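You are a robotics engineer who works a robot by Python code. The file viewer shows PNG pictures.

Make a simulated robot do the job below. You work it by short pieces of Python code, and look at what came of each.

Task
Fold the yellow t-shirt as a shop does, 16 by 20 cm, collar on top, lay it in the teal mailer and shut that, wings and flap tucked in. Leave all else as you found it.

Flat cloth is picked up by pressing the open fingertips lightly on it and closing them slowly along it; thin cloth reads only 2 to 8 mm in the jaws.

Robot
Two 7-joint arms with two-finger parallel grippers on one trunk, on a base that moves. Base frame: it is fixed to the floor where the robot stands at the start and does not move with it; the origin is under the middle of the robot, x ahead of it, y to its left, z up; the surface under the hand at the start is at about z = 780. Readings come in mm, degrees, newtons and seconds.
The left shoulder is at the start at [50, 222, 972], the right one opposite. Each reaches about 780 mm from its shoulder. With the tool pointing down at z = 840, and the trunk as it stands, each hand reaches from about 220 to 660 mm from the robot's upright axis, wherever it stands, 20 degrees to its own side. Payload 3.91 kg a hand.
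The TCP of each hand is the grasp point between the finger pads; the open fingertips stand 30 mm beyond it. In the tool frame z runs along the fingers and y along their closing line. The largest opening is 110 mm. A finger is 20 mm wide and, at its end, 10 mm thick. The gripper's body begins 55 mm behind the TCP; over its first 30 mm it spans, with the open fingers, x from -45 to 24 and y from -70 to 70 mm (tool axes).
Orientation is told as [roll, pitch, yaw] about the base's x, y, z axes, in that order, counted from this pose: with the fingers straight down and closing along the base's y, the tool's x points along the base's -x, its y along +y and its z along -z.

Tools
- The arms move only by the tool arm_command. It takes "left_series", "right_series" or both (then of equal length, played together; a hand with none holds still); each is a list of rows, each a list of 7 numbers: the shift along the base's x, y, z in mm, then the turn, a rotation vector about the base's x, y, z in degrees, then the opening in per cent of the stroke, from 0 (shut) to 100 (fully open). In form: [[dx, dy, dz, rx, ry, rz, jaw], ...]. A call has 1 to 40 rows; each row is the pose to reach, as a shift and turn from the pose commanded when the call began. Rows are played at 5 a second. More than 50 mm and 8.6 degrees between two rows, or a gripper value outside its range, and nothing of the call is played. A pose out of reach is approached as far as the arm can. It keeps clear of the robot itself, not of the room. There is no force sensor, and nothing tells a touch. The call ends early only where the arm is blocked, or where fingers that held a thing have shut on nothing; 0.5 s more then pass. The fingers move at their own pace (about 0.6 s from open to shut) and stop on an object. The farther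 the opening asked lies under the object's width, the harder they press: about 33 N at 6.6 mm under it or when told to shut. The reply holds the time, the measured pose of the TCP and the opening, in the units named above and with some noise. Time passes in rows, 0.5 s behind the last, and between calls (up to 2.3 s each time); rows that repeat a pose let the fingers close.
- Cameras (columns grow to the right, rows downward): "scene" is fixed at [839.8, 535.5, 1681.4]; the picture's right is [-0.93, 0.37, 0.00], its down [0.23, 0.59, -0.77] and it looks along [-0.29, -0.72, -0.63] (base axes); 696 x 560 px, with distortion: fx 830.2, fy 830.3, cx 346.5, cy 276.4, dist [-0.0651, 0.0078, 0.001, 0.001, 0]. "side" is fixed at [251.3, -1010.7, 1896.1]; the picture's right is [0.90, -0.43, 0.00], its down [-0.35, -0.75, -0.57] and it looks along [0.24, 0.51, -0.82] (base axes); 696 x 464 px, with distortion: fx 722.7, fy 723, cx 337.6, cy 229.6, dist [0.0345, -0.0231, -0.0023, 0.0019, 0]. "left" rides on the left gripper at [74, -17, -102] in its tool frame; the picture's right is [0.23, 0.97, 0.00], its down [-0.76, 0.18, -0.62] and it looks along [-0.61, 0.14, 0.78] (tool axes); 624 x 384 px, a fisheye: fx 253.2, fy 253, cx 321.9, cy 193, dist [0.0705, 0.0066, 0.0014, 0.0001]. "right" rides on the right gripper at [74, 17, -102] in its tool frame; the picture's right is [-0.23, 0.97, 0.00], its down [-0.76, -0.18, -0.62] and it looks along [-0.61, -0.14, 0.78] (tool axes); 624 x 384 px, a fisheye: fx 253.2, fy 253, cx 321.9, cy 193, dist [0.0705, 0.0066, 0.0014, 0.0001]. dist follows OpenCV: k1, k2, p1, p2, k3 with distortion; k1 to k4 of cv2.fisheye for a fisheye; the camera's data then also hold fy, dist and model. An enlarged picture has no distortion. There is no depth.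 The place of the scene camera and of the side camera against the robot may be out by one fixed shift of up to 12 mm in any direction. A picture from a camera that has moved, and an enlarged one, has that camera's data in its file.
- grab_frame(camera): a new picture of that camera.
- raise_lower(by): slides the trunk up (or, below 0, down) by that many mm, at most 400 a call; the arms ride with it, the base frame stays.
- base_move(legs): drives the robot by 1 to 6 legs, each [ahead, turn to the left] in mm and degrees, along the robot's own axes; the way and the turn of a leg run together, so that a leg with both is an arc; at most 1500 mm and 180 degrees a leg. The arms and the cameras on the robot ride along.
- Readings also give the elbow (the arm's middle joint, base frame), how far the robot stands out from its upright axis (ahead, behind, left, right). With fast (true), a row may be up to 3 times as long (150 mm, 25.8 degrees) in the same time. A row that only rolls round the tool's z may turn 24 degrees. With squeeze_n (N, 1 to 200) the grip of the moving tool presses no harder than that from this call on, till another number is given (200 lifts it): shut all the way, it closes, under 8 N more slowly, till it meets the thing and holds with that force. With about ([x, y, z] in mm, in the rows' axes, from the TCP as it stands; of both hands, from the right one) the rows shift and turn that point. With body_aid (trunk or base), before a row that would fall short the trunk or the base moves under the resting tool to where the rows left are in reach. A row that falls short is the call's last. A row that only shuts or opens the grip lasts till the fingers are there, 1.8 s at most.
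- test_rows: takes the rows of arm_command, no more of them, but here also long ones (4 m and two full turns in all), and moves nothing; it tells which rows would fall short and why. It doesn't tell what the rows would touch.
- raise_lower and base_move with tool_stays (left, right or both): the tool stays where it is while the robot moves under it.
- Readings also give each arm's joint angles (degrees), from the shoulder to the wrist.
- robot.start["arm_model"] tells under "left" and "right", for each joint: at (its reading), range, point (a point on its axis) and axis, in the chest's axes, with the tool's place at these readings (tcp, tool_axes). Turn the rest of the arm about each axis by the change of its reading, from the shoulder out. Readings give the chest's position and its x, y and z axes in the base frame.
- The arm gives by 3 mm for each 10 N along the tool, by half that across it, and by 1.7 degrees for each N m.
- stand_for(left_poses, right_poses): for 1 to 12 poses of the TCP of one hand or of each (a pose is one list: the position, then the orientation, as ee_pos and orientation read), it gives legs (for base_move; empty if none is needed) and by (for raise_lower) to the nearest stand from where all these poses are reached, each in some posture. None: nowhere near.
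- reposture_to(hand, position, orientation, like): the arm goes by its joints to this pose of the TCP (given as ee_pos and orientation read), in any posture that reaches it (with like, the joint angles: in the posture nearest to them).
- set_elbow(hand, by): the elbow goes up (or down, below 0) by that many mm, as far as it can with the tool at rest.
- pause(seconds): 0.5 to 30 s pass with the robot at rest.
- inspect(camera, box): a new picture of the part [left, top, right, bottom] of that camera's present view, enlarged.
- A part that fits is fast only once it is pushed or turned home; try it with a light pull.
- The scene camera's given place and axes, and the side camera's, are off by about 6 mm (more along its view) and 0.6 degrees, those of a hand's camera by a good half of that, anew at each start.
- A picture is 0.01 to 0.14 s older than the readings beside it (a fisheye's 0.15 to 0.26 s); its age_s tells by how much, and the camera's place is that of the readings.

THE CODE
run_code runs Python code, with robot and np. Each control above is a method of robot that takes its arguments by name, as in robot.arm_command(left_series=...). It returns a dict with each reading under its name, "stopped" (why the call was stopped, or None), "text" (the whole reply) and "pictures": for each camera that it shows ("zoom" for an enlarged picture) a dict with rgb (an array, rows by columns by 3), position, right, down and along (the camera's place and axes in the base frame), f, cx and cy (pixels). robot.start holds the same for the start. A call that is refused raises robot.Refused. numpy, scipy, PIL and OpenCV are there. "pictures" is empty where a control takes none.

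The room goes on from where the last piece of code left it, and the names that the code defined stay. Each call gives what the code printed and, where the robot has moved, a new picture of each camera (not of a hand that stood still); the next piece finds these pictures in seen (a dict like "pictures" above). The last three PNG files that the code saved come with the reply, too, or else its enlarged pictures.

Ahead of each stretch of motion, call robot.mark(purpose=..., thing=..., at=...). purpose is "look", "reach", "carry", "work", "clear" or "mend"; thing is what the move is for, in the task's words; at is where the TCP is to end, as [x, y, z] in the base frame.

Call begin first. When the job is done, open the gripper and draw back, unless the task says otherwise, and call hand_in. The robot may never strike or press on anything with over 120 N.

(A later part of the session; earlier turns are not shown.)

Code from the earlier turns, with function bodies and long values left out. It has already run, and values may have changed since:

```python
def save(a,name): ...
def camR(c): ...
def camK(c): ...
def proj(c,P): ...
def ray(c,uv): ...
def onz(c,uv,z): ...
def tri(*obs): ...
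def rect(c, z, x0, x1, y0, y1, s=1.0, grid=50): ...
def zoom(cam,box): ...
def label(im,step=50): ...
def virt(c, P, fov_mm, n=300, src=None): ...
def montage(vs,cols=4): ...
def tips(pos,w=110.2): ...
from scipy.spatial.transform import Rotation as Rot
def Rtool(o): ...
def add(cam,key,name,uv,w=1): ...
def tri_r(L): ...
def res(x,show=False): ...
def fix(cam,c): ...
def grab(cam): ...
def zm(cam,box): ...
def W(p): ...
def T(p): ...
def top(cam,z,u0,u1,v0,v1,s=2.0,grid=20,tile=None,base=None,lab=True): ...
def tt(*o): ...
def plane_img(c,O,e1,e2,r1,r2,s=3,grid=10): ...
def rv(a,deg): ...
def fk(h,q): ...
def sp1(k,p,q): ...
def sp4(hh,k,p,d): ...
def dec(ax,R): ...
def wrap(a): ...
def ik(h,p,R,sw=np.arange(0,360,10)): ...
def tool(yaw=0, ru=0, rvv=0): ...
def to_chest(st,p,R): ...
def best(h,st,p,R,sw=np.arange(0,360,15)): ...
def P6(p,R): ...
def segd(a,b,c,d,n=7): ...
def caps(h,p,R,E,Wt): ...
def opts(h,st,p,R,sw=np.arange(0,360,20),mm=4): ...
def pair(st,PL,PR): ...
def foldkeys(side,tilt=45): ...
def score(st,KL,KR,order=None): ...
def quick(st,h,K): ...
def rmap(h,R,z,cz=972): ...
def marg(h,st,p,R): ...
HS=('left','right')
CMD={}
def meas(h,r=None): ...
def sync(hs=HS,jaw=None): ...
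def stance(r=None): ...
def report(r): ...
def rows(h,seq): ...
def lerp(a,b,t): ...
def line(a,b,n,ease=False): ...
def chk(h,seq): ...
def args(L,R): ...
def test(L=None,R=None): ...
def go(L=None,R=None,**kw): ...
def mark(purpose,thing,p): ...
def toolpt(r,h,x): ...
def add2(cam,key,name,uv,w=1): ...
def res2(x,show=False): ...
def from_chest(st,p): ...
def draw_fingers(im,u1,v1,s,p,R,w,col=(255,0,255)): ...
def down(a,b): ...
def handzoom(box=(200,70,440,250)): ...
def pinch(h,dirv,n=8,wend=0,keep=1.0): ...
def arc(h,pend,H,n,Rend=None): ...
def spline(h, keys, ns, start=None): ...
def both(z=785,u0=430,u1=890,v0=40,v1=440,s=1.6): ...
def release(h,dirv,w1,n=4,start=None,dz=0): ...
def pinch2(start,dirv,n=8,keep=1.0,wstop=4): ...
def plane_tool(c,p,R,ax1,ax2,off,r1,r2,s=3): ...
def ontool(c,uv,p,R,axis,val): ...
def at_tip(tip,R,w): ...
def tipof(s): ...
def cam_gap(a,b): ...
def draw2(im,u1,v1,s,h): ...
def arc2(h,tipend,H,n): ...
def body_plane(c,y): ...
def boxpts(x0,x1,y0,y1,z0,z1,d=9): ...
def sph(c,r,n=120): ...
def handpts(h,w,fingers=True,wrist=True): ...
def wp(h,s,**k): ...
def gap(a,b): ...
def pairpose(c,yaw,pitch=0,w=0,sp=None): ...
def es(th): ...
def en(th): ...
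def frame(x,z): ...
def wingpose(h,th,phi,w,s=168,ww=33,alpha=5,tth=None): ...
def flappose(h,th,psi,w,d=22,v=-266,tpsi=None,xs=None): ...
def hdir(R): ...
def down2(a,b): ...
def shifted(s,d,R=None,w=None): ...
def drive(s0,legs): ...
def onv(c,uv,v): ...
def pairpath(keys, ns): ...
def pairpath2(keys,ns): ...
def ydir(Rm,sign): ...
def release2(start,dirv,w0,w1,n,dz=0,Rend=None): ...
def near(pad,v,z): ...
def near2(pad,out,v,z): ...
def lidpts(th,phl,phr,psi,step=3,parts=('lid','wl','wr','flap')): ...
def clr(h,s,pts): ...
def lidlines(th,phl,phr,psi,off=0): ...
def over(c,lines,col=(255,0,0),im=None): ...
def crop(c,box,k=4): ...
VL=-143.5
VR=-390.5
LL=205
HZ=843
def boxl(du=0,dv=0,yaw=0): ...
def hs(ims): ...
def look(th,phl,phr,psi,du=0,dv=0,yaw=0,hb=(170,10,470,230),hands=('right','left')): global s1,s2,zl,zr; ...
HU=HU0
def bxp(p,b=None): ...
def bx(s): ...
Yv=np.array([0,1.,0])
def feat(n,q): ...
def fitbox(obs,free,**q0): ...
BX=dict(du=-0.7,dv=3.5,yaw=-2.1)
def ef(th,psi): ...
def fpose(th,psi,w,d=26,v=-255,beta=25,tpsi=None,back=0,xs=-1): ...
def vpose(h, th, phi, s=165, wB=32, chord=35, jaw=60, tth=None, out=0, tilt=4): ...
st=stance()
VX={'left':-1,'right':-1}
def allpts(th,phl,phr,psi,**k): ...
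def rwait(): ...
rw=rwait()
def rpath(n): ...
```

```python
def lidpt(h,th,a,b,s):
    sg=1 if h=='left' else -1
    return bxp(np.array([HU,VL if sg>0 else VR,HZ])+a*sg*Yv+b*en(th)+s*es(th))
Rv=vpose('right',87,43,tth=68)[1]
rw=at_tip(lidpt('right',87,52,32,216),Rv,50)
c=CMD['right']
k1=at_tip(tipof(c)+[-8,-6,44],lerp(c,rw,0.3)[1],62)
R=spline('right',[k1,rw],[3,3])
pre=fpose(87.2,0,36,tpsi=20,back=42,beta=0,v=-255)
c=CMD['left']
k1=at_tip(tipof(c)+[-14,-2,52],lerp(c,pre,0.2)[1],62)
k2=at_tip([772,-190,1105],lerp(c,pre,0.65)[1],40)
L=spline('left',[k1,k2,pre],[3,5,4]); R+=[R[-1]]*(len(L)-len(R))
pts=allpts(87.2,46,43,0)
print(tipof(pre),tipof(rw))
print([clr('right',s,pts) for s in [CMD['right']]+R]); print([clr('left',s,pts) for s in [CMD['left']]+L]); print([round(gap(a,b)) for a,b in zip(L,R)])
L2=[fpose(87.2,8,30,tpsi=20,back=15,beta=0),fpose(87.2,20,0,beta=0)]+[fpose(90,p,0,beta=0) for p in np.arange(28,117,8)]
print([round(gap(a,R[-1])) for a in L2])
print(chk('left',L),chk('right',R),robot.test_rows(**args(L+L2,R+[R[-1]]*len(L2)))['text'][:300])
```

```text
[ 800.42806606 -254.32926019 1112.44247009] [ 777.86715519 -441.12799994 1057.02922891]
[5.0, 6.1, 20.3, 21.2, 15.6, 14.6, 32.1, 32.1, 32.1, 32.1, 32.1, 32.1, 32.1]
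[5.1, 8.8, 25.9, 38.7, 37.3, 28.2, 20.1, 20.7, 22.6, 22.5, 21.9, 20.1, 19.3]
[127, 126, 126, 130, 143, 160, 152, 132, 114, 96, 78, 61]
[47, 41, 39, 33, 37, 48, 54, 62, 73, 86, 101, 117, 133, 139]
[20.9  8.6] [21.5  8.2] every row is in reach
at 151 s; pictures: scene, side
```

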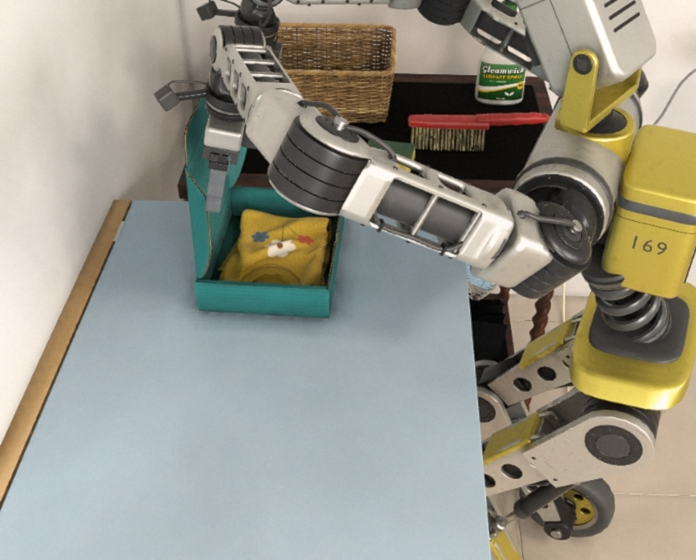

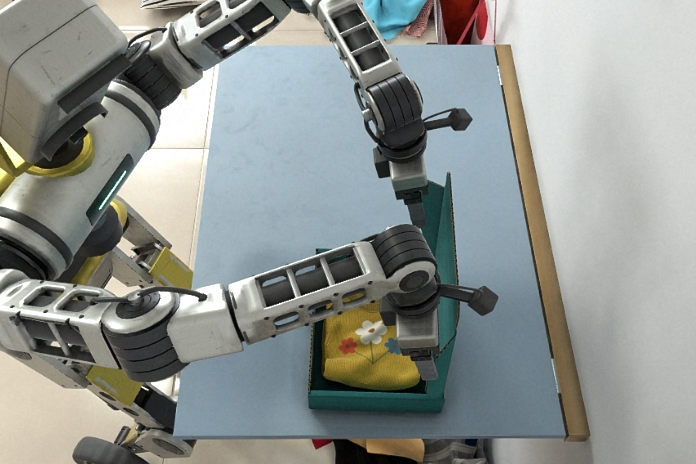

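```python
VF=-247
rw=at_tip(lidpt('right',87,58,32,216),Rv,50)
c=CMD['right']; k1=at_tip(tipof(c)+[-8,-7,44],lerp(c,rw,0.3)[1],62); R=spline('right',[k1,rw],[3,3])
pre=fpose(87.2,0,36,tpsi=20,back=40,beta=0,v=VF)
c=CMD['left']
k1=at_tip(tipof(c)+[-14,-2,52],lerp(c,pre,0.22)[1],62)
k2=at_tip([772,-188,1104],lerp(c,pre,0.655)[1],40)
L=spline('left',[k1,k2,pre],[3,5,4]); R+=[R[-1]]*(len(L)-len(R))
L2=[fpose(87.2,8,30,tpsi=20,back=15,beta=0,v=VF),fpose(87.2,20,0,beta=0,v=VF)]+[fpose(92,p,0,beta=0,v=VF) for p in np.arange(28,117,8)]
t=robot.test_rows(**args(L+L2,R+[R[-1]]*len(L2)))['text']; print(chk('left',L),chk('right',R),t[:200],min(clr('left',s,pts) for s in L),min(gap(a,R[-1]) for a in L2))
if t.startswith('every') and chk('left',L)[1]<8.6:
    mark('reach','flap of the teal mailer',pre[0])
    r=go(L,R)
    zl=zm('left',(170,0,470,230)); gl=grab('left'); zr=zm('right',(60,0,440,260))
    def LINES(th,phl,phr,psi): return [bxp(l) for l in lidlines(th,phl,phr,psi)+boxl()]
    save(hs([label(over(c,LINES(87.2,46,43,0))) for c in (zr,zl)]),'ov.png')
```

```text
[20.9  8.3] [23.7  8.2] every row is in reach 8.8 47.55718583791383
t 153.6 stopped None stance (np.float64(227.8), np.float64(-133.2), np.float64(-20.9), np.float64(1071.5))
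  left [ 790.1 -245.9 1138.2] z [ 0.38 -0.01 -0.92] y [-0.92  0.03 -0.38] w 36.4  cmd-err [ 0.2 -0.  -0.1] [0.  0.2 0.2] q [125, 12, -104, 59, -78, 93, -27]
  right [ 766.1 -448.7 1084.6] z [ 0.38  0.06 -0.92] y [-0.54 -0.8  -0.27] w 49.7  cmd-err [-0.3  0.1 -0.2] [ 0.  -0.1  0.2] q [119, 16, -109, 52, -64, 76, 50]
  >> ["left joints allow a turn about the tool's z of: [140.0, -200.0]", "right joints allow a turn about the tool's z of: [130.0, -220.0]"]
at 154 s; pictures: scene, right, left, side, ov.png
```

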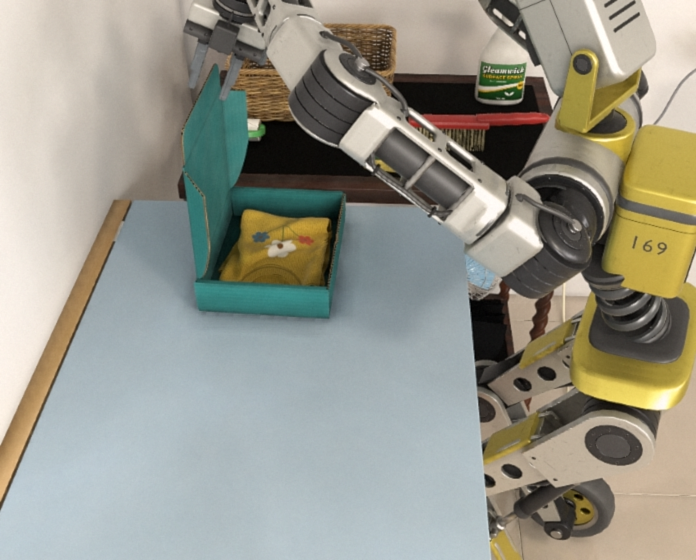

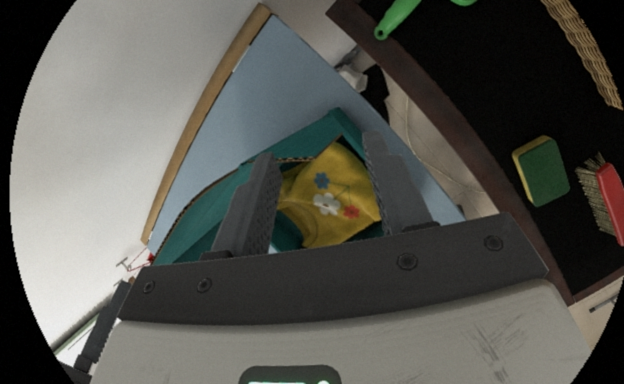

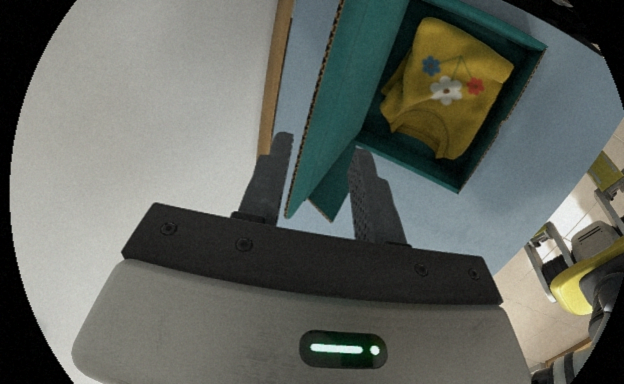

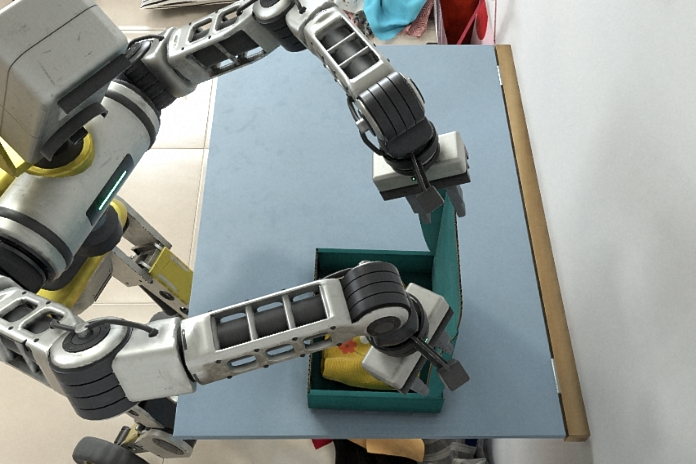

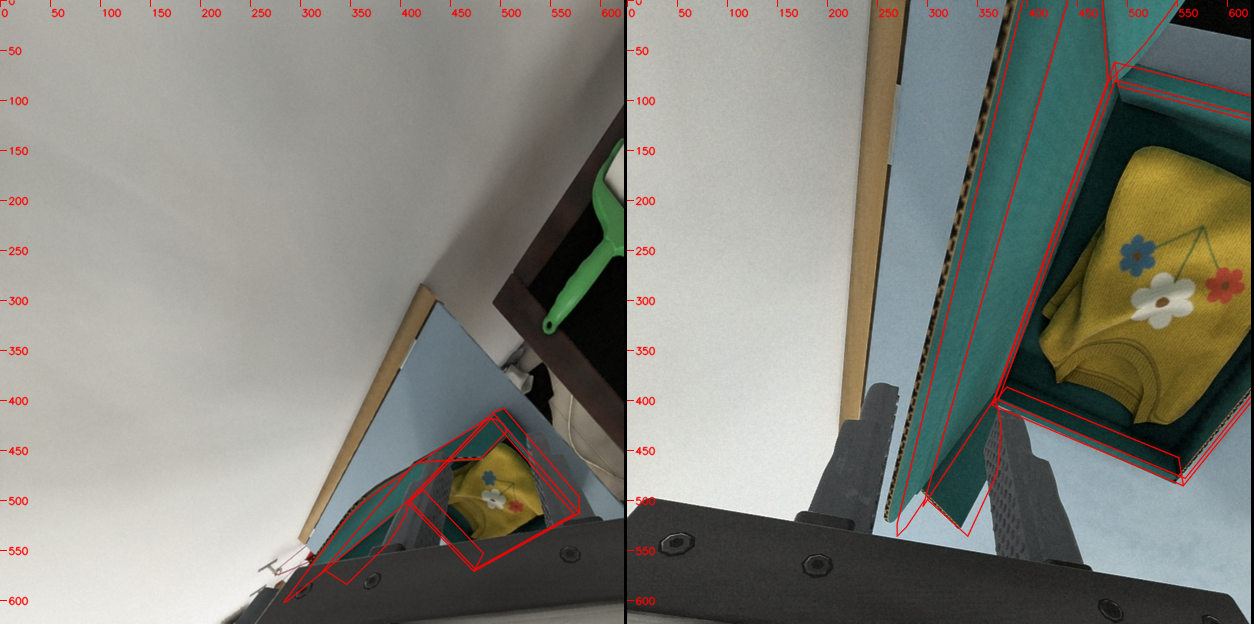

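```python
s2=zm('scene',[150,55,290,200]); s3=zm('scene',[170,170,360,325]); s1=zm('side',[405,260,495,380])
save(hs([label(over(s2,LINES(87.2,46,43,0))),label(s2['rgb'])]),'s1.png')
save(hs([label(over(s3,LINES(87.2,46,43,0))),label(over(s1,LINES(87.2,46,43,0)))]),'s2.png')
zl2=zm('left',(260,120,380,240)); save(hs([label(zl2['rgb']),label(over(zl2,LINES(87.2,46,43,0)))]),'s3.png')
```

```text
at 154 s; pictures: s1.png, s2.png, s3.png
```

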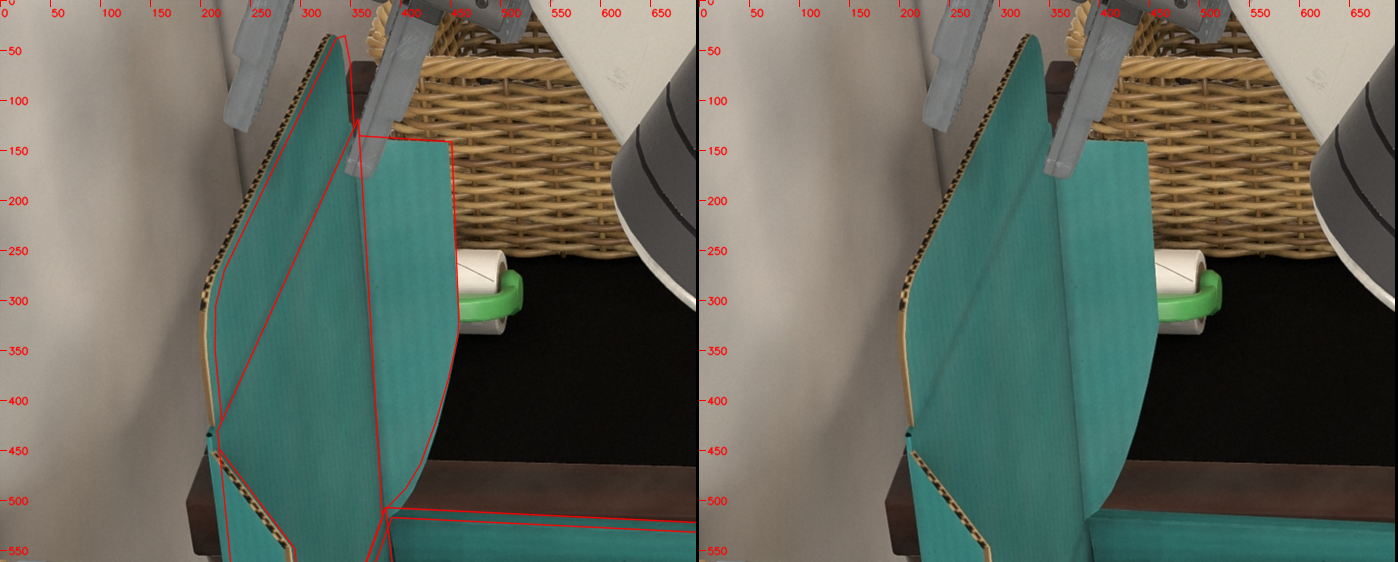

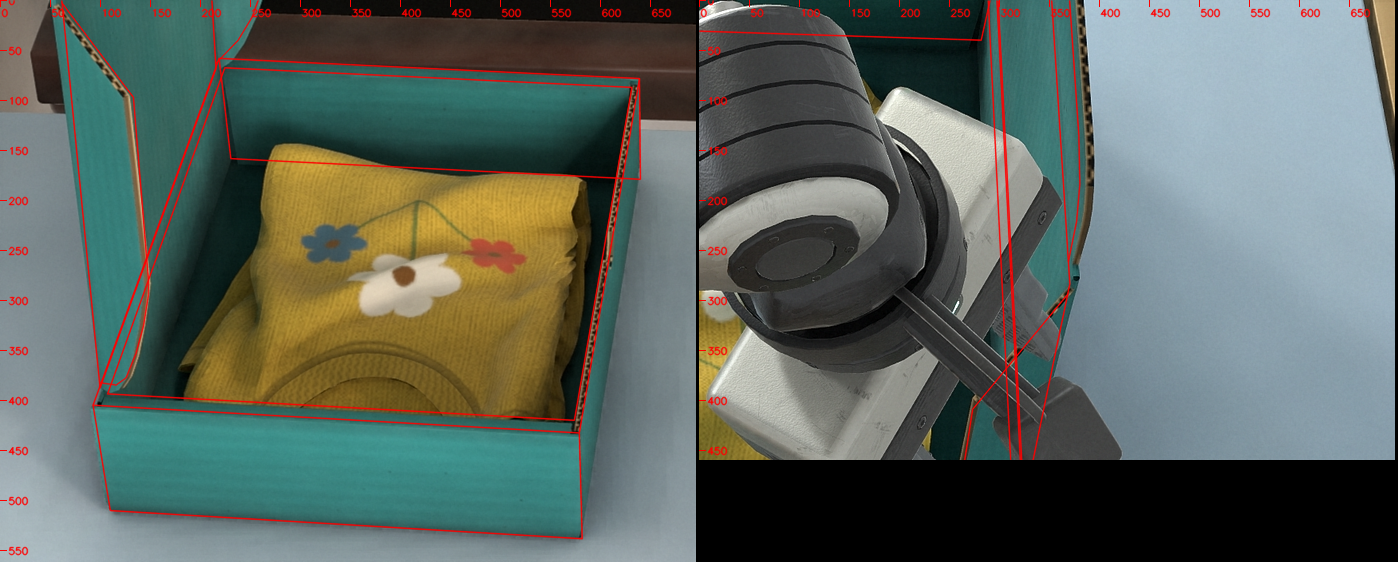

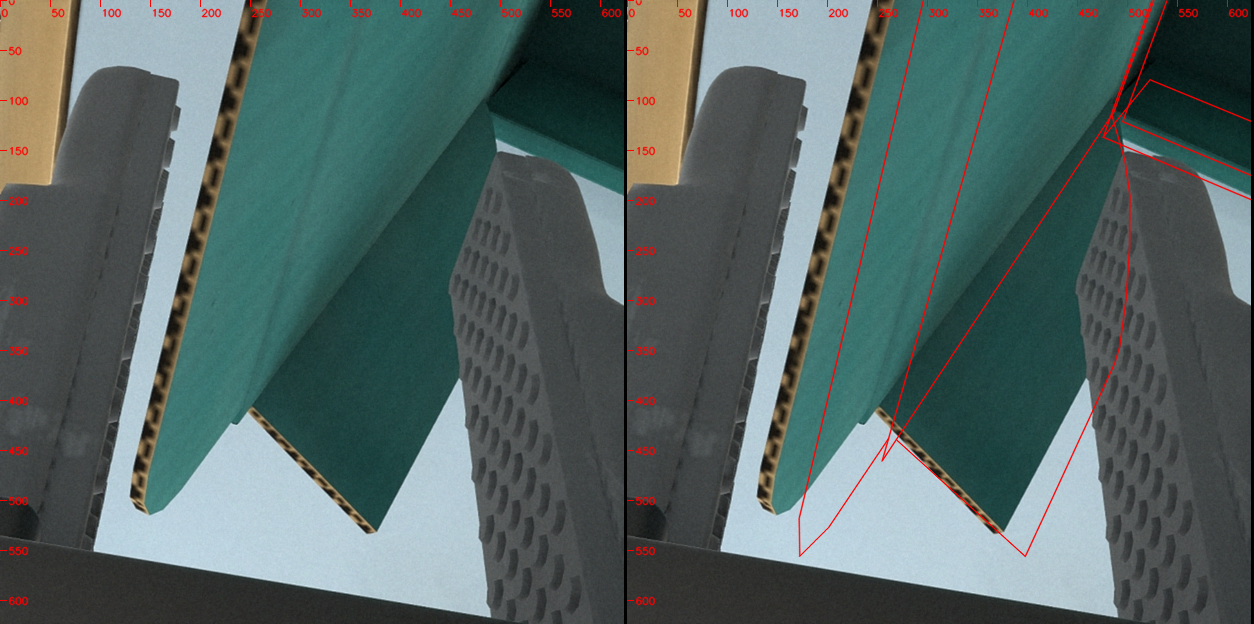

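```python
TH0=87.9
for tp in (2,6,10):
    L=[fpose(TH0,0,36,tpsi=20-(20-tp)*0.3,back=27,beta=0,v=VF),fpose(TH0,0,30,tpsi=20-(20-tp)*0.7,back=13,beta=0,v=VF),fpose(TH0,tp*0.3,20,tpsi=tp,back=3,beta=0,v=VF),fpose(TH0,tp*0.7,9,tpsi=tp,back=0.5,beta=0,v=VF),fpose(TH0,tp,0,beta=0,v=VF)]
    L2=[fpose(92,p,0,beta=0,v=VF) for p in np.arange(tp+8,117,8)]
    print(tp,chk('left',L),robot.test_rows(**args(L+L2,None))['text'][:200],round(marg('left',st,*L[-1][:2])),round(min(gap(a,CMD['right']) for a in L+L2)))
```

```text
2 [16.7  7.2] every row is in reach 12 47
6 [16.1  5.6] every row is in reach 19 47
10 [15.5  4. ] every row is in reach 24 47
at 154 s; pictures: scene, side
```

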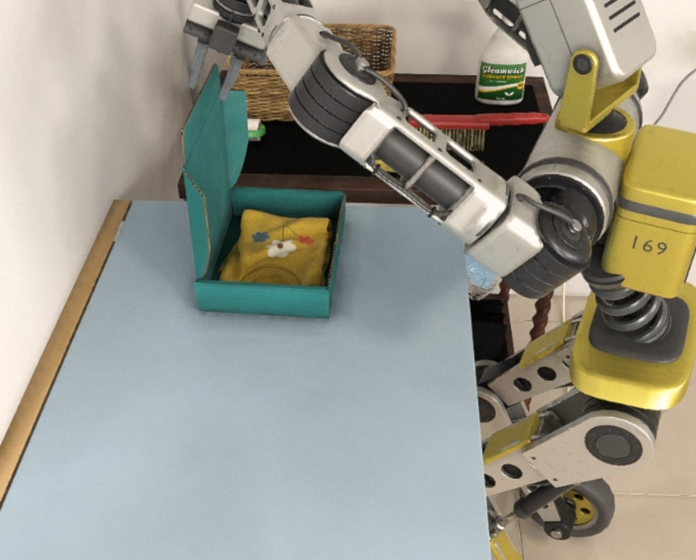

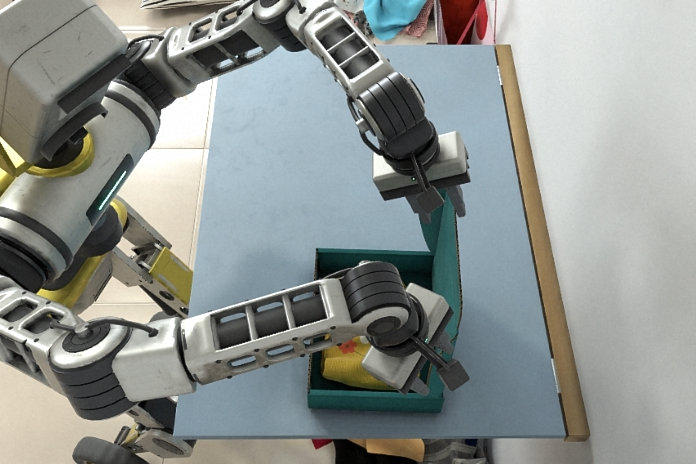

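```python
tp=7
def dn(P,d): return (P[0]-[0,0,d],P[1],P[2])
L=[fpose(TH0,0,36,tpsi=20-(20-tp)*0.3,back=27,beta=0,v=VF),fpose(TH0,0,32,tpsi=20-(20-tp)*0.7,back=12,beta=0,v=VF),fpose(TH0,2,24,tpsi=tp,back=2,beta=0,v=VF),fpose(TH0,5,12,tpsi=tp,back=0,beta=0,v=VF),fpose(TH0,tp,0,beta=0,v=VF)]
L2=[dn(fpose(th,p,0,beta=0,v=VF),d) for th,p,d in ((88,9,1.0),(88.5,16,1.6),(89,24,2.0),(89.5,32,2.2),(90,40,2.3),(90.5,48,2.4))]
t=robot.test_rows(**args(L+L2,None))['text']; print(chk('left',L+L2),t[:200])
if t.startswith('every'):
    mark('reach','flap of the teal mailer',L[-1][0]); r=go(L)
    mark('work','flap of the teal mailer',L2[-1][0]); r=go(L2)
    s2=zm('scene',[150,55,370,325]); s1=zm('side',[285,200,485,425]); zl=zm('left',(170,0,470,230))
    save(hs([over(c,LINES(90.5,46,43,48)) for c in (s1,s2)]),'s1.png'); save(over(zl,LINES(90.5,46,43,48)),'ov.png')
```

```text
[15.9  7.5] every row is in reach
t 155.2 stopped None stance (np.float64(227.9), np.float64(-133.3), np.float64(-20.9), np.float64(1071.5))
  left [ 811.4 -246.3 1102.6] z [ 0.15 -0.01 -0.99] y [-0.99  0.03 -0.15] w 1.8  cmd-err [-0.5  0.5 -0.6] [-0.1  0.2  0.1] q [117, 5, -102, 37, -72, 100, -40]
  right [ 766.2 -448.7 1084.6] z [ 0.38  0.06 -0.92] y [-0.54 -0.8  -0.27] w 49.7  cmd-err [-0.1  0.1 -0.2] [ 0.  -0.1  0.2] q [119, 16, -109, 52, -64, 76, 50]
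  >> ["left joints allow a turn about the tool's z of: [130.0, -210.0]"]
t 156.9 stopped None stance (np.float64(227.9), np.float64(-133.4), np.float64(-20.9), np.float64(1072.5))
  left [ 788.8 -245.6 1083.7] z [ 0.73 -0.03 -0.68] y [-0.68  0.03 -0.73] w 1.8  cmd-err [0.  0.3 0.3] [-0.1  0.7 -0.1] q [128, 18, -114, 90, -101, 77, 0]
  right [ 766.2 -448.9 1084.5] z [ 0.38  0.06 -0.92] y [-0.54 -0.8  -0.27] w 49.7  cmd-err [-0.1 -0.1 -0.3] [ 0.  -0.1  0.2] q [119, 16, -109, 53, -64, 76, 50]
  >> ["left joints allow a turn about the tool's z of: [170.0, -200.0]"]
at 157 s; pictures: scene, left, side, s1.png, ov.png
```

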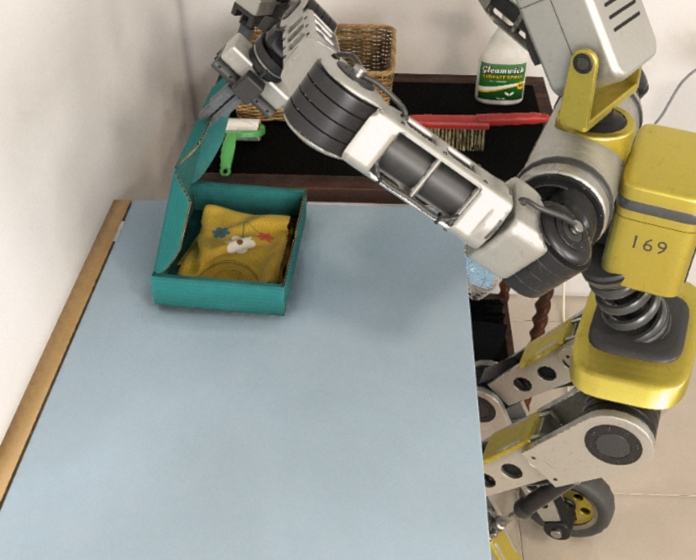

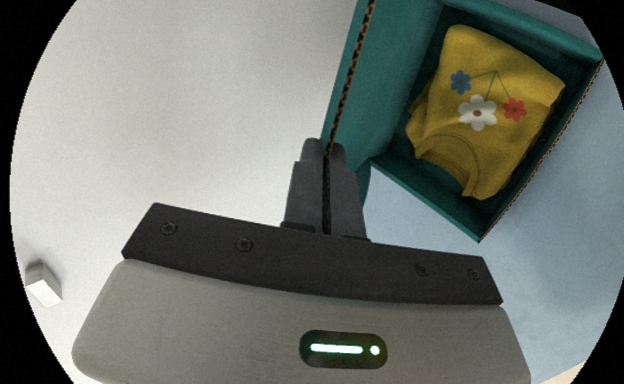

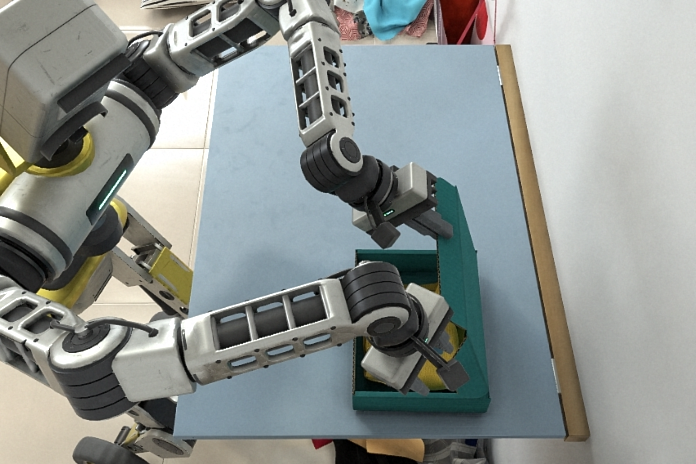

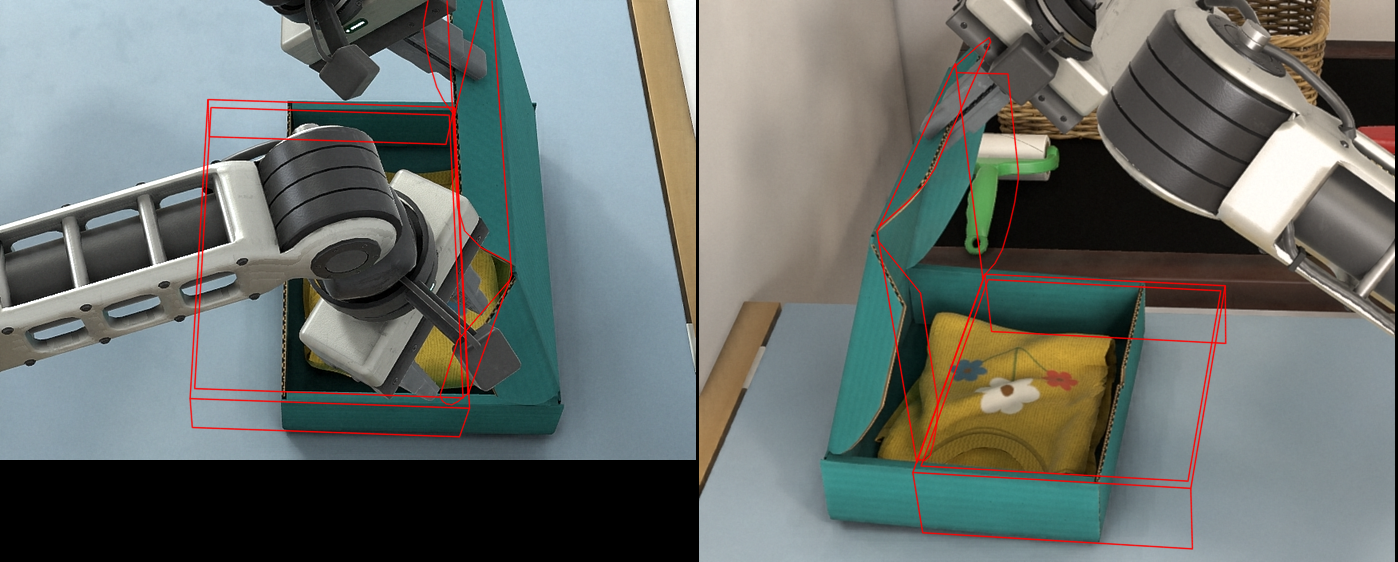

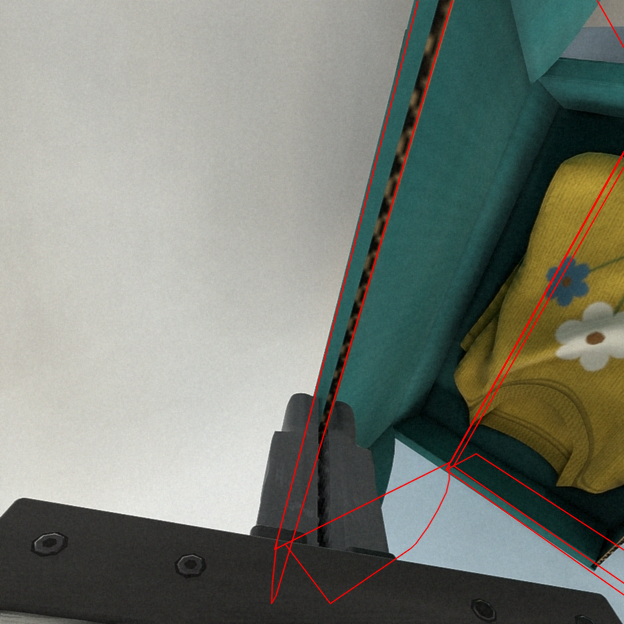

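```python
s2=zm('scene',[140,160,320,325]); s1=zm('side',[340,235,500,425]); zl=zm('left',(380,0,624,260)); gr=grab('right')
save(hs([label(s1['rgb']),label(s2['rgb'])]),'s1.png'); save(hs([label(zl['rgb']),label(gr['rgb'])]),'s2.png')
```

```text
at 157 s; pictures: s1.png, s2.png
```

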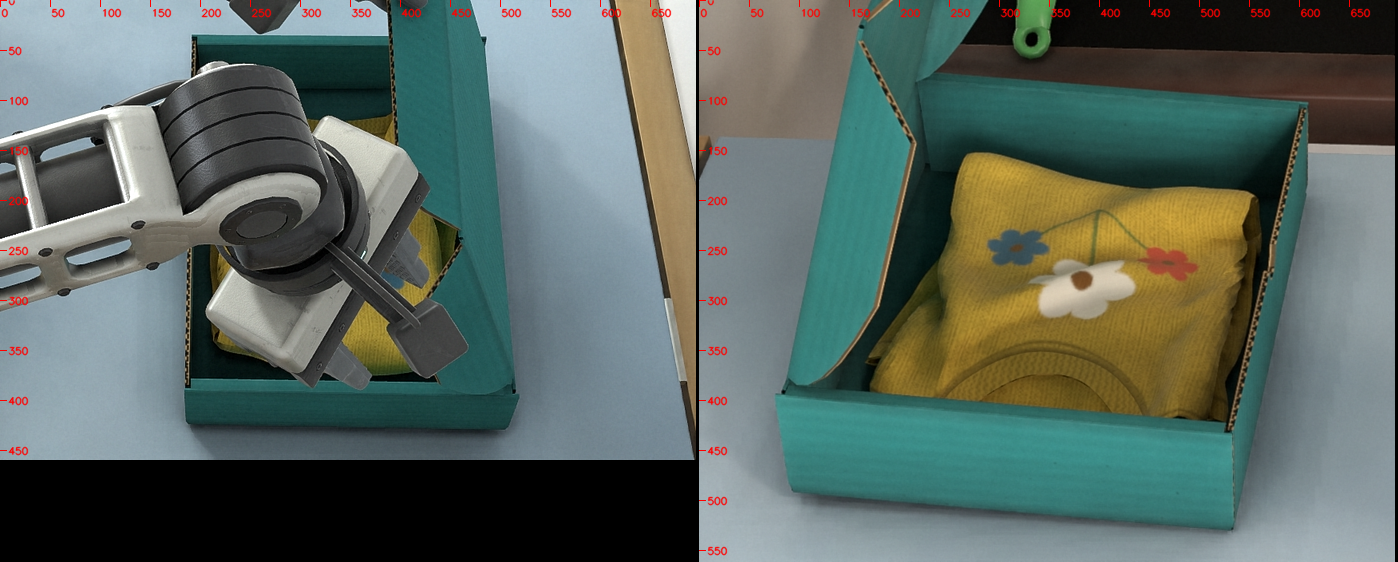

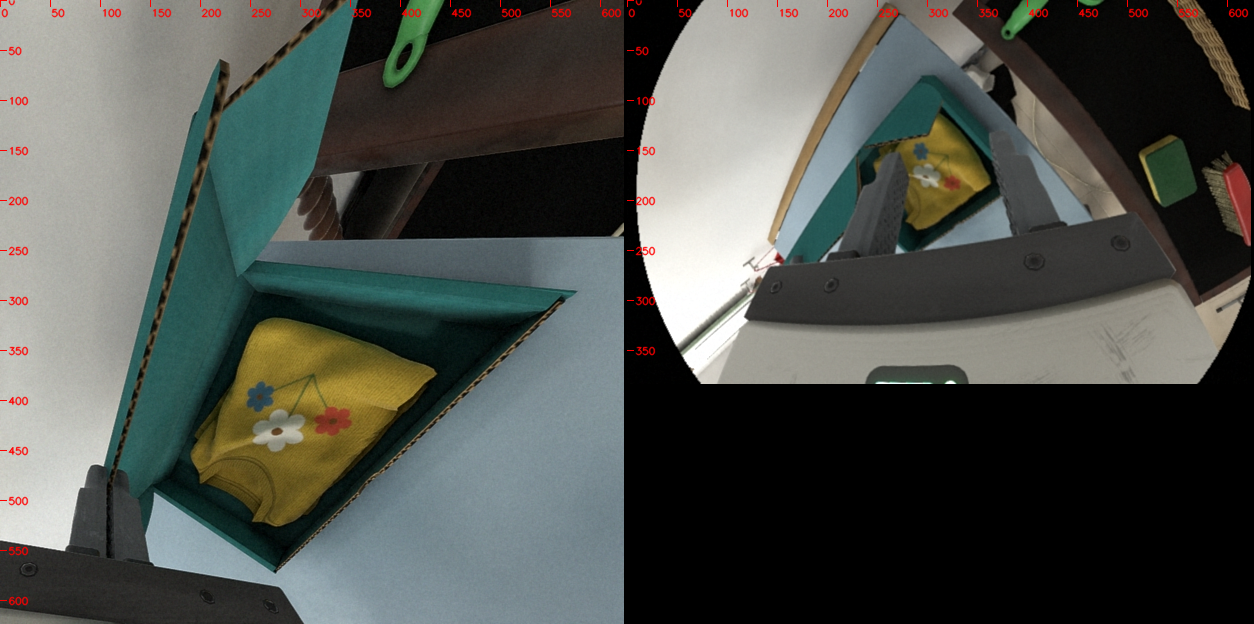

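```python
print('FL',tt((s1,(192,35)),(s2,(1231-699,433)),(zl,(275,572))))
print('FR',tt((s1,(184.5,389)),(s2,(1308-699,104)),(zl,(577,291))))
print('BL',tt((s1,(486,38)),(s2,(776-699,394))))
print('BR',T(onz(s1,(519,394),850)).round(1))
print('notch',T(onz(s2,(1271-699,255),838)).round(1))
print('wall right',tt((s1,(188,385)),(zl,(563,298)),(s2,(1304-699,110))))
```

```text
FL (array([ 692.6, -128.9,  840.6]), [2.2, 0.3, 2.3])
FR (array([ 682.7, -395.8,  841.5]), [1.1, 0.6, 1.5])
BL (array([ 902.1, -135. ,  850. ]), [0.1, 0.1])
BR [ 893.2 -401.5  850. ]
notch [ 688.7 -267.1  838. ]
wall right (array([ 684.9, -392.7,  839.9]), [1.2, 1.7, 0.9])
at 157 s; pictures: none, as the robot has not moved
```

```python
def wallpose(du,w,z=824,v=-357,tilt=28):
    t=np.radians(tilt); zz=np.array([0,np.sin(t),-np.cos(t)])
    return bx(at_tip([620+du+0.7,v,z],frame([0,-1,0],zz),w))
g=wallpose(69.5,20); print(tipof(g))
a1=at_tip(tipof(g)-32*g[1][:,2],g[1],22)
c=CMD['right']; k1=at_tip([712,-420,950],lerp(c,g,0.62)[1],32)
R=spline('right',[k1,a1],[5,3]); R+=[lerp(a1,g,0.6),g,(g[0],g[1],7)]
BXs=dict(BX); BX=dict(du=69.5,dv=3.5,yaw=-2.1); pts=allpts(70,46,43,28)+[0,0,8]; BX=BXs
print([clr('right',s,pts) for s in R],[round(gap(CMD['left'],s)) for s in R],chk('right',R))
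# then: draw the box back while the flap is folded on
ps=[54,61,68,75,82,88,94,100,105,110,114]; fr=[0.12,0.35,0.6,0.82,0.96,1,1,1,1,1,1]
L2=[dn(fpose(91,p,0,beta=0,v=VF),max(0.5,2.4-0.5*(i+1))) for i,p in enumerate(ps)]
R2=[wallpose(69.5*(1-f),7) for f in fr]
print([round(gap(a,b)) for a,b in zip(L2,R2)])
t=robot.test_rows(**args([CMD['left']]*len(R)+L2,R+R2))['text']; print(t[:300])
```

```text
[ 686.22459861 -352.21015901  824.        ]
[35.6, 31.7, 34.5, 42.0, 50.7, 46.5, 54.3, 63.4, 70.8, 71.6, 71.6] [57, 62, 69, 75, 87, 95, 105, 124, 129, 133, 133] [42.3  8.7]
[125, 114, 104, 95, 85, 78, 72, 62, 55, 49, 45]
every row is in reach
at 157 s; pictures: scene, side
```

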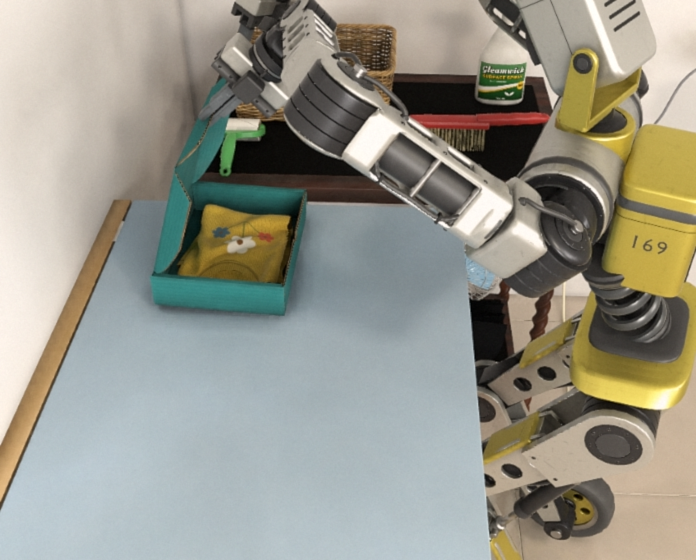

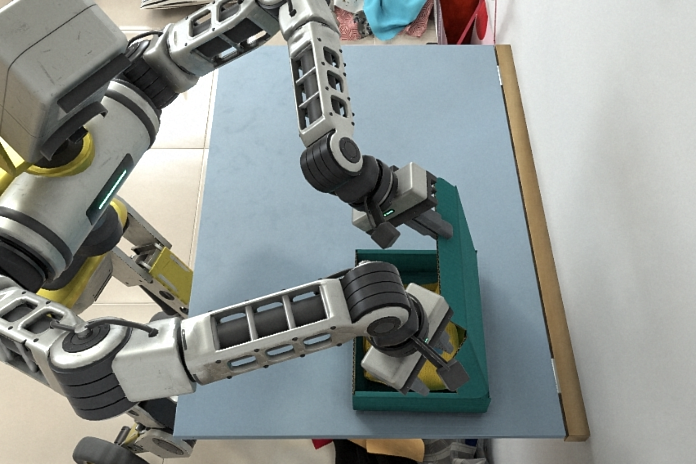

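```python
k1=at_tip([712,-420,950],lerp(c,g,0.58)[1],32)
R=spline('right',[k1,a1],[5,4]); R+=[lerp(a1,g,0.6),g,(g[0],g[1],7)]
t=robot.test_rows(**args([CMD['left']]*len(R)+L2,R+R2))['text']; print(chk('right',R),t[:300])
if t.startswith('every'):
    mark('mend','front wall of the teal mailer, which slid away',g[0]); r=go(None,R)
    zr=zm('right',(190,30,450,230)); s2=zm('scene',[140,160,340,325])
    save(hs([zr['rgb'],s2['rgb']]),'s1.png')
```

```text
[30.3  7.9] every row is in reach
t 160.2 stopped None stance (np.float64(227.8), np.float64(-133.3), np.float64(-20.9), np.float64(1071.4))
  left [ 788.4 -245.6 1083.6] z [ 0.73 -0.03 -0.68] y [-0.68  0.02 -0.73] w 1.8  cmd-err [-0.4  0.3  0.2] [-0.1  0.6 -0.1] q [128, 18, -114, 90, -101, 77, 0]
  right [ 685.3 -365.8  850.2] z [ 0.01  0.47 -0.88] y [-1.    0.03  0.  ] w 6.5  cmd-err [-0.4  0.4 -0.3] [-0.1  0.2  0.2] q [98, 22, -116, 71, -46, 62, 104]
  >> ["right joints allow a turn about the tool's z of: [80.0, -280.0]"]
at 160 s; pictures: scene, right, side, s1.png
```

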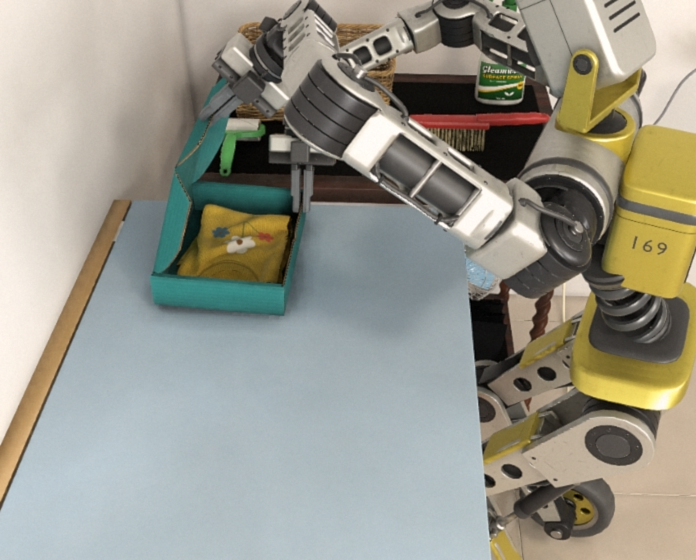

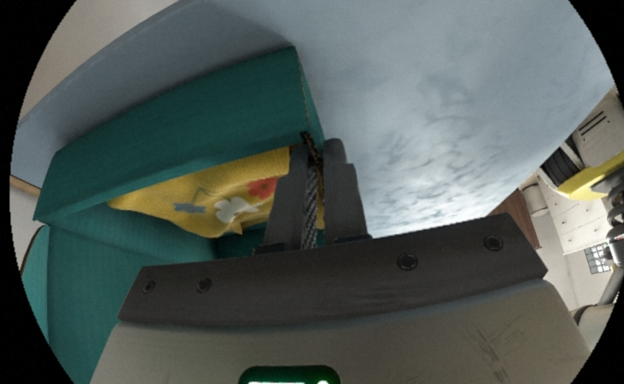

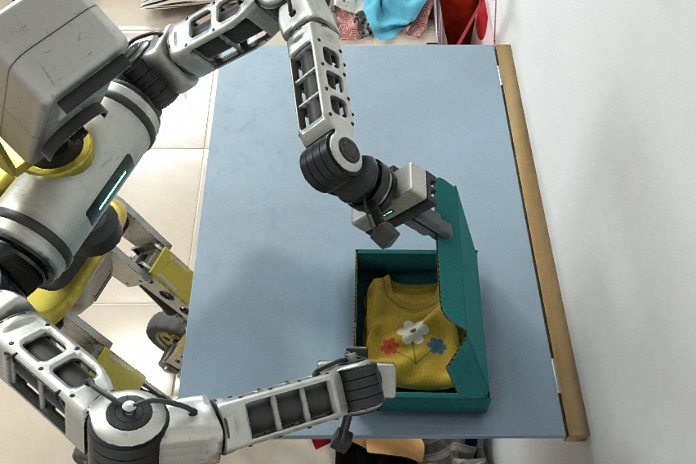

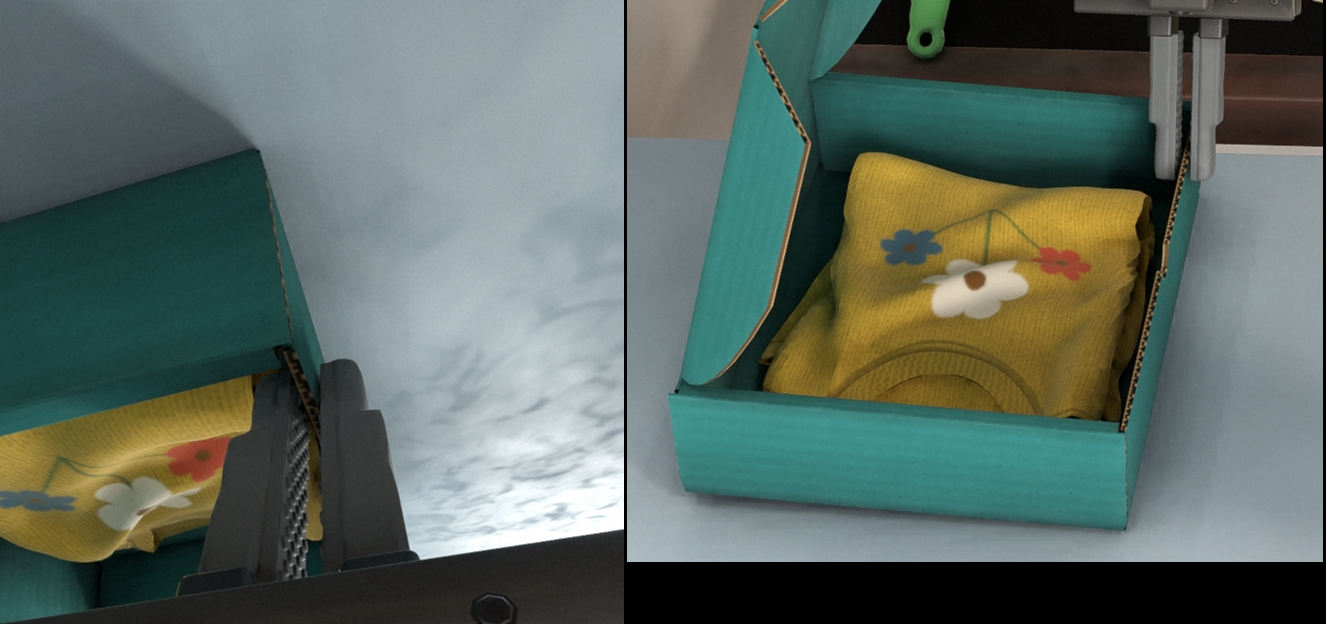

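```python
t=robot.test_rows(**args(L2,R2))['text']; print(chk('left',L2),chk('right',R2),t[:300])
if t.startswith('every'):
    mark('work','flap of the teal mailer',L2[-1][0]); r=go(L2,R2)
    s2=zm('scene',[150,55,370,325]); s1=zm('side',[285,200,485,425])
    save(hs([over(c,LINES(91,46,43,114)) for c in (s1,s2)]),'s1.png')
```

```text
[6.8 7. ] [17.4  0. ] every row is in reach
t 162.7 stopped None stance (np.float64(227.9), np.float64(-133.4), np.float64(-20.9), np.float64(1072.5))
  left [ 779.6 -246.1 1025.2] z [ 0.92 -0.04  0.38] y [ 0.38 -0.01 -0.92] w 1.8  cmd-err [-0.7 -0.5 -0.4] [ 0.1  0.4 -0.3] q [115, -3, -146, 100, -162, 110, 53]
  right [ 616.6 -364.   850.2] z [ 0.01  0.47 -0.88] y [-1.    0.03  0.  ] w 6.5  cmd-err [ 0.4 -0.3 -0.3] [-0.1  0.1  0.1] q [104, 33, -120, 93, -51, 54, 112]
  >> ["left joints allow a turn about the tool's z of: [220.0, -120.0]", "right joints allow a turn about the tool's z of: [80.0, -290.0]"]
at 163 s; pictures: scene, right, left, side, s1.png
```

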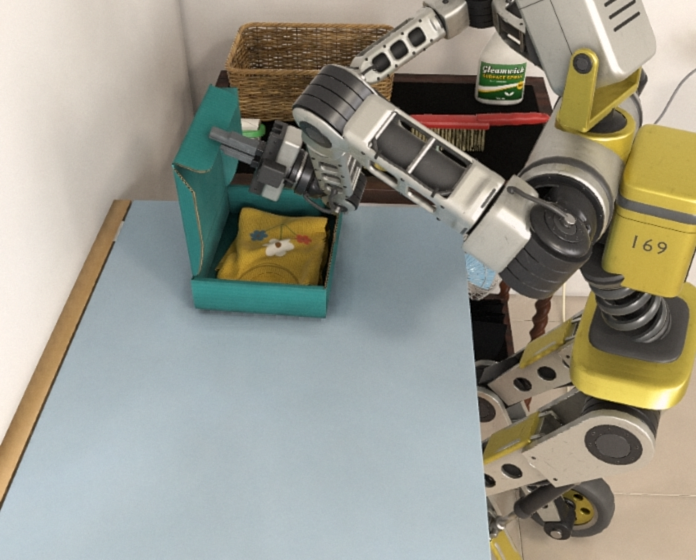

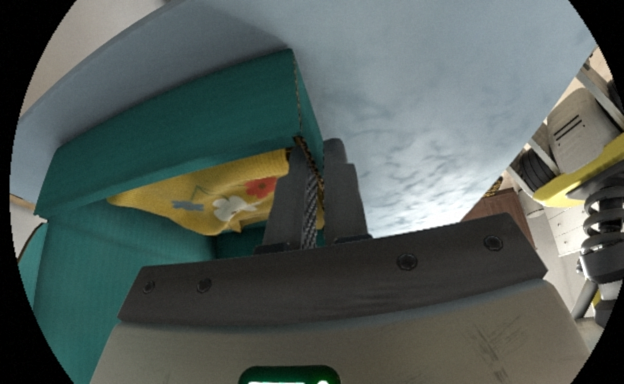

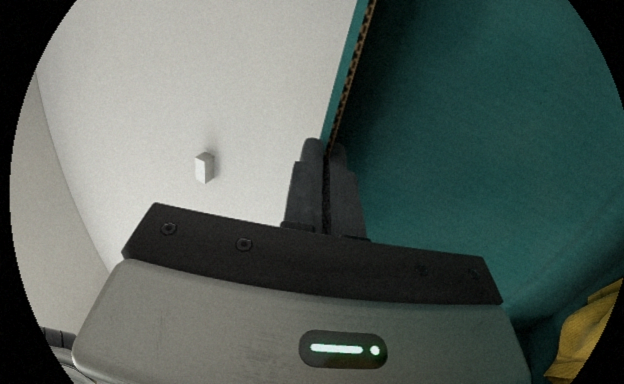

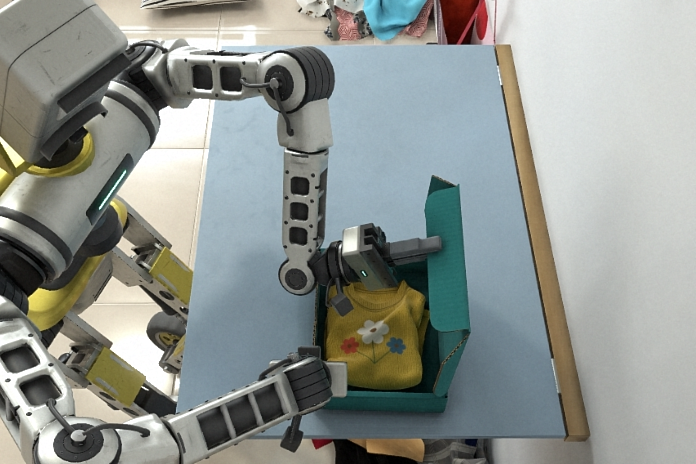

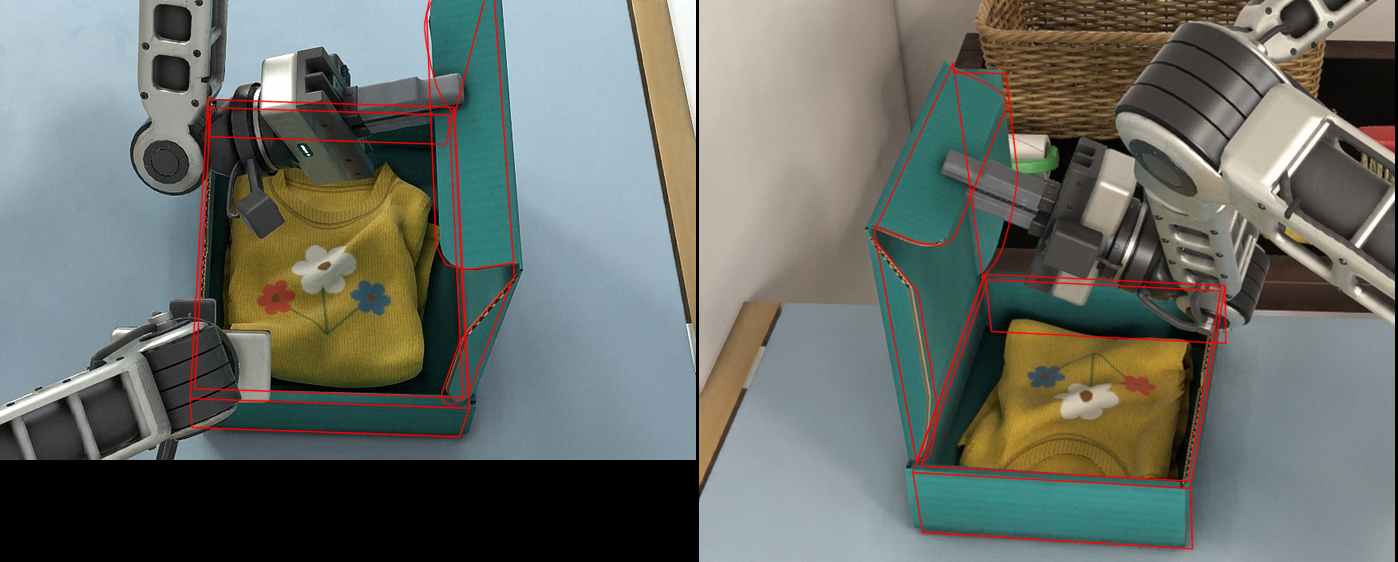

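```python
BX=dict(du=2.5,dv=3.5,yaw=-2.1)
L=[]
for i,p in enumerate((107,99.5,92,84.5,77,70,64)):
    f=(i+1)/7; BX['du']=-0.7+3.2*f
    L.append(dn(fpose(91-4*f,p,0,beta=0,v=VF),0.5+1.5*min(1,2*f)*(1-0.5*f)))
L+=[(L[-1][0],L[-1][1],14)]
L+=[fpose(87,62,30,beta=0,v=VF,back=14),fpose(87,60,36,beta=0,v=VF,back=42)]
t=robot.test_rows(**args(L,None))['text']; print(chk('left',L),t[:300])
if t.startswith('every'):
    mark('clear','flap of the teal mailer',L[-1][0]); r=go(L)
    s2=zm('scene',[150,55,370,325]); s1=zm('side',[285,160,485,425])
    save(hs([label(over(c,LINES(87,46,43,60))) for c in (s1,s2)]),'s1.png')
```

```text
[28.1  6.9] every row is in reach
t 165.4 stopped None stance (np.float64(228.0), np.float64(-133.3), np.float64(-20.9), np.float64(1071.7))
  left [ 733.5 -243.2 1092.1] z [ 0.89 -0.03 -0.45] y [-0.45  0.02 -0.89] w 36.0  cmd-err [ 0.   0.6 -0.1] [ 0.1 -0.   0. ] q [134, 15, -116, 108, -114, 84, 20]
  right [ 616.6 -363.9  850.2] z [ 0.01  0.47 -0.88] y [-1.    0.03  0.  ] w 6.5  cmd-err [ 0.3 -0.2 -0.3] [-0.1  0.2  0.2] q [104, 33, -120, 93, -51, 54, 112]
  >> ["left joints allow a turn about the tool's z of: [200.0, -180.0]"]
at 165 s; pictures: scene, left, side, s1.png
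```

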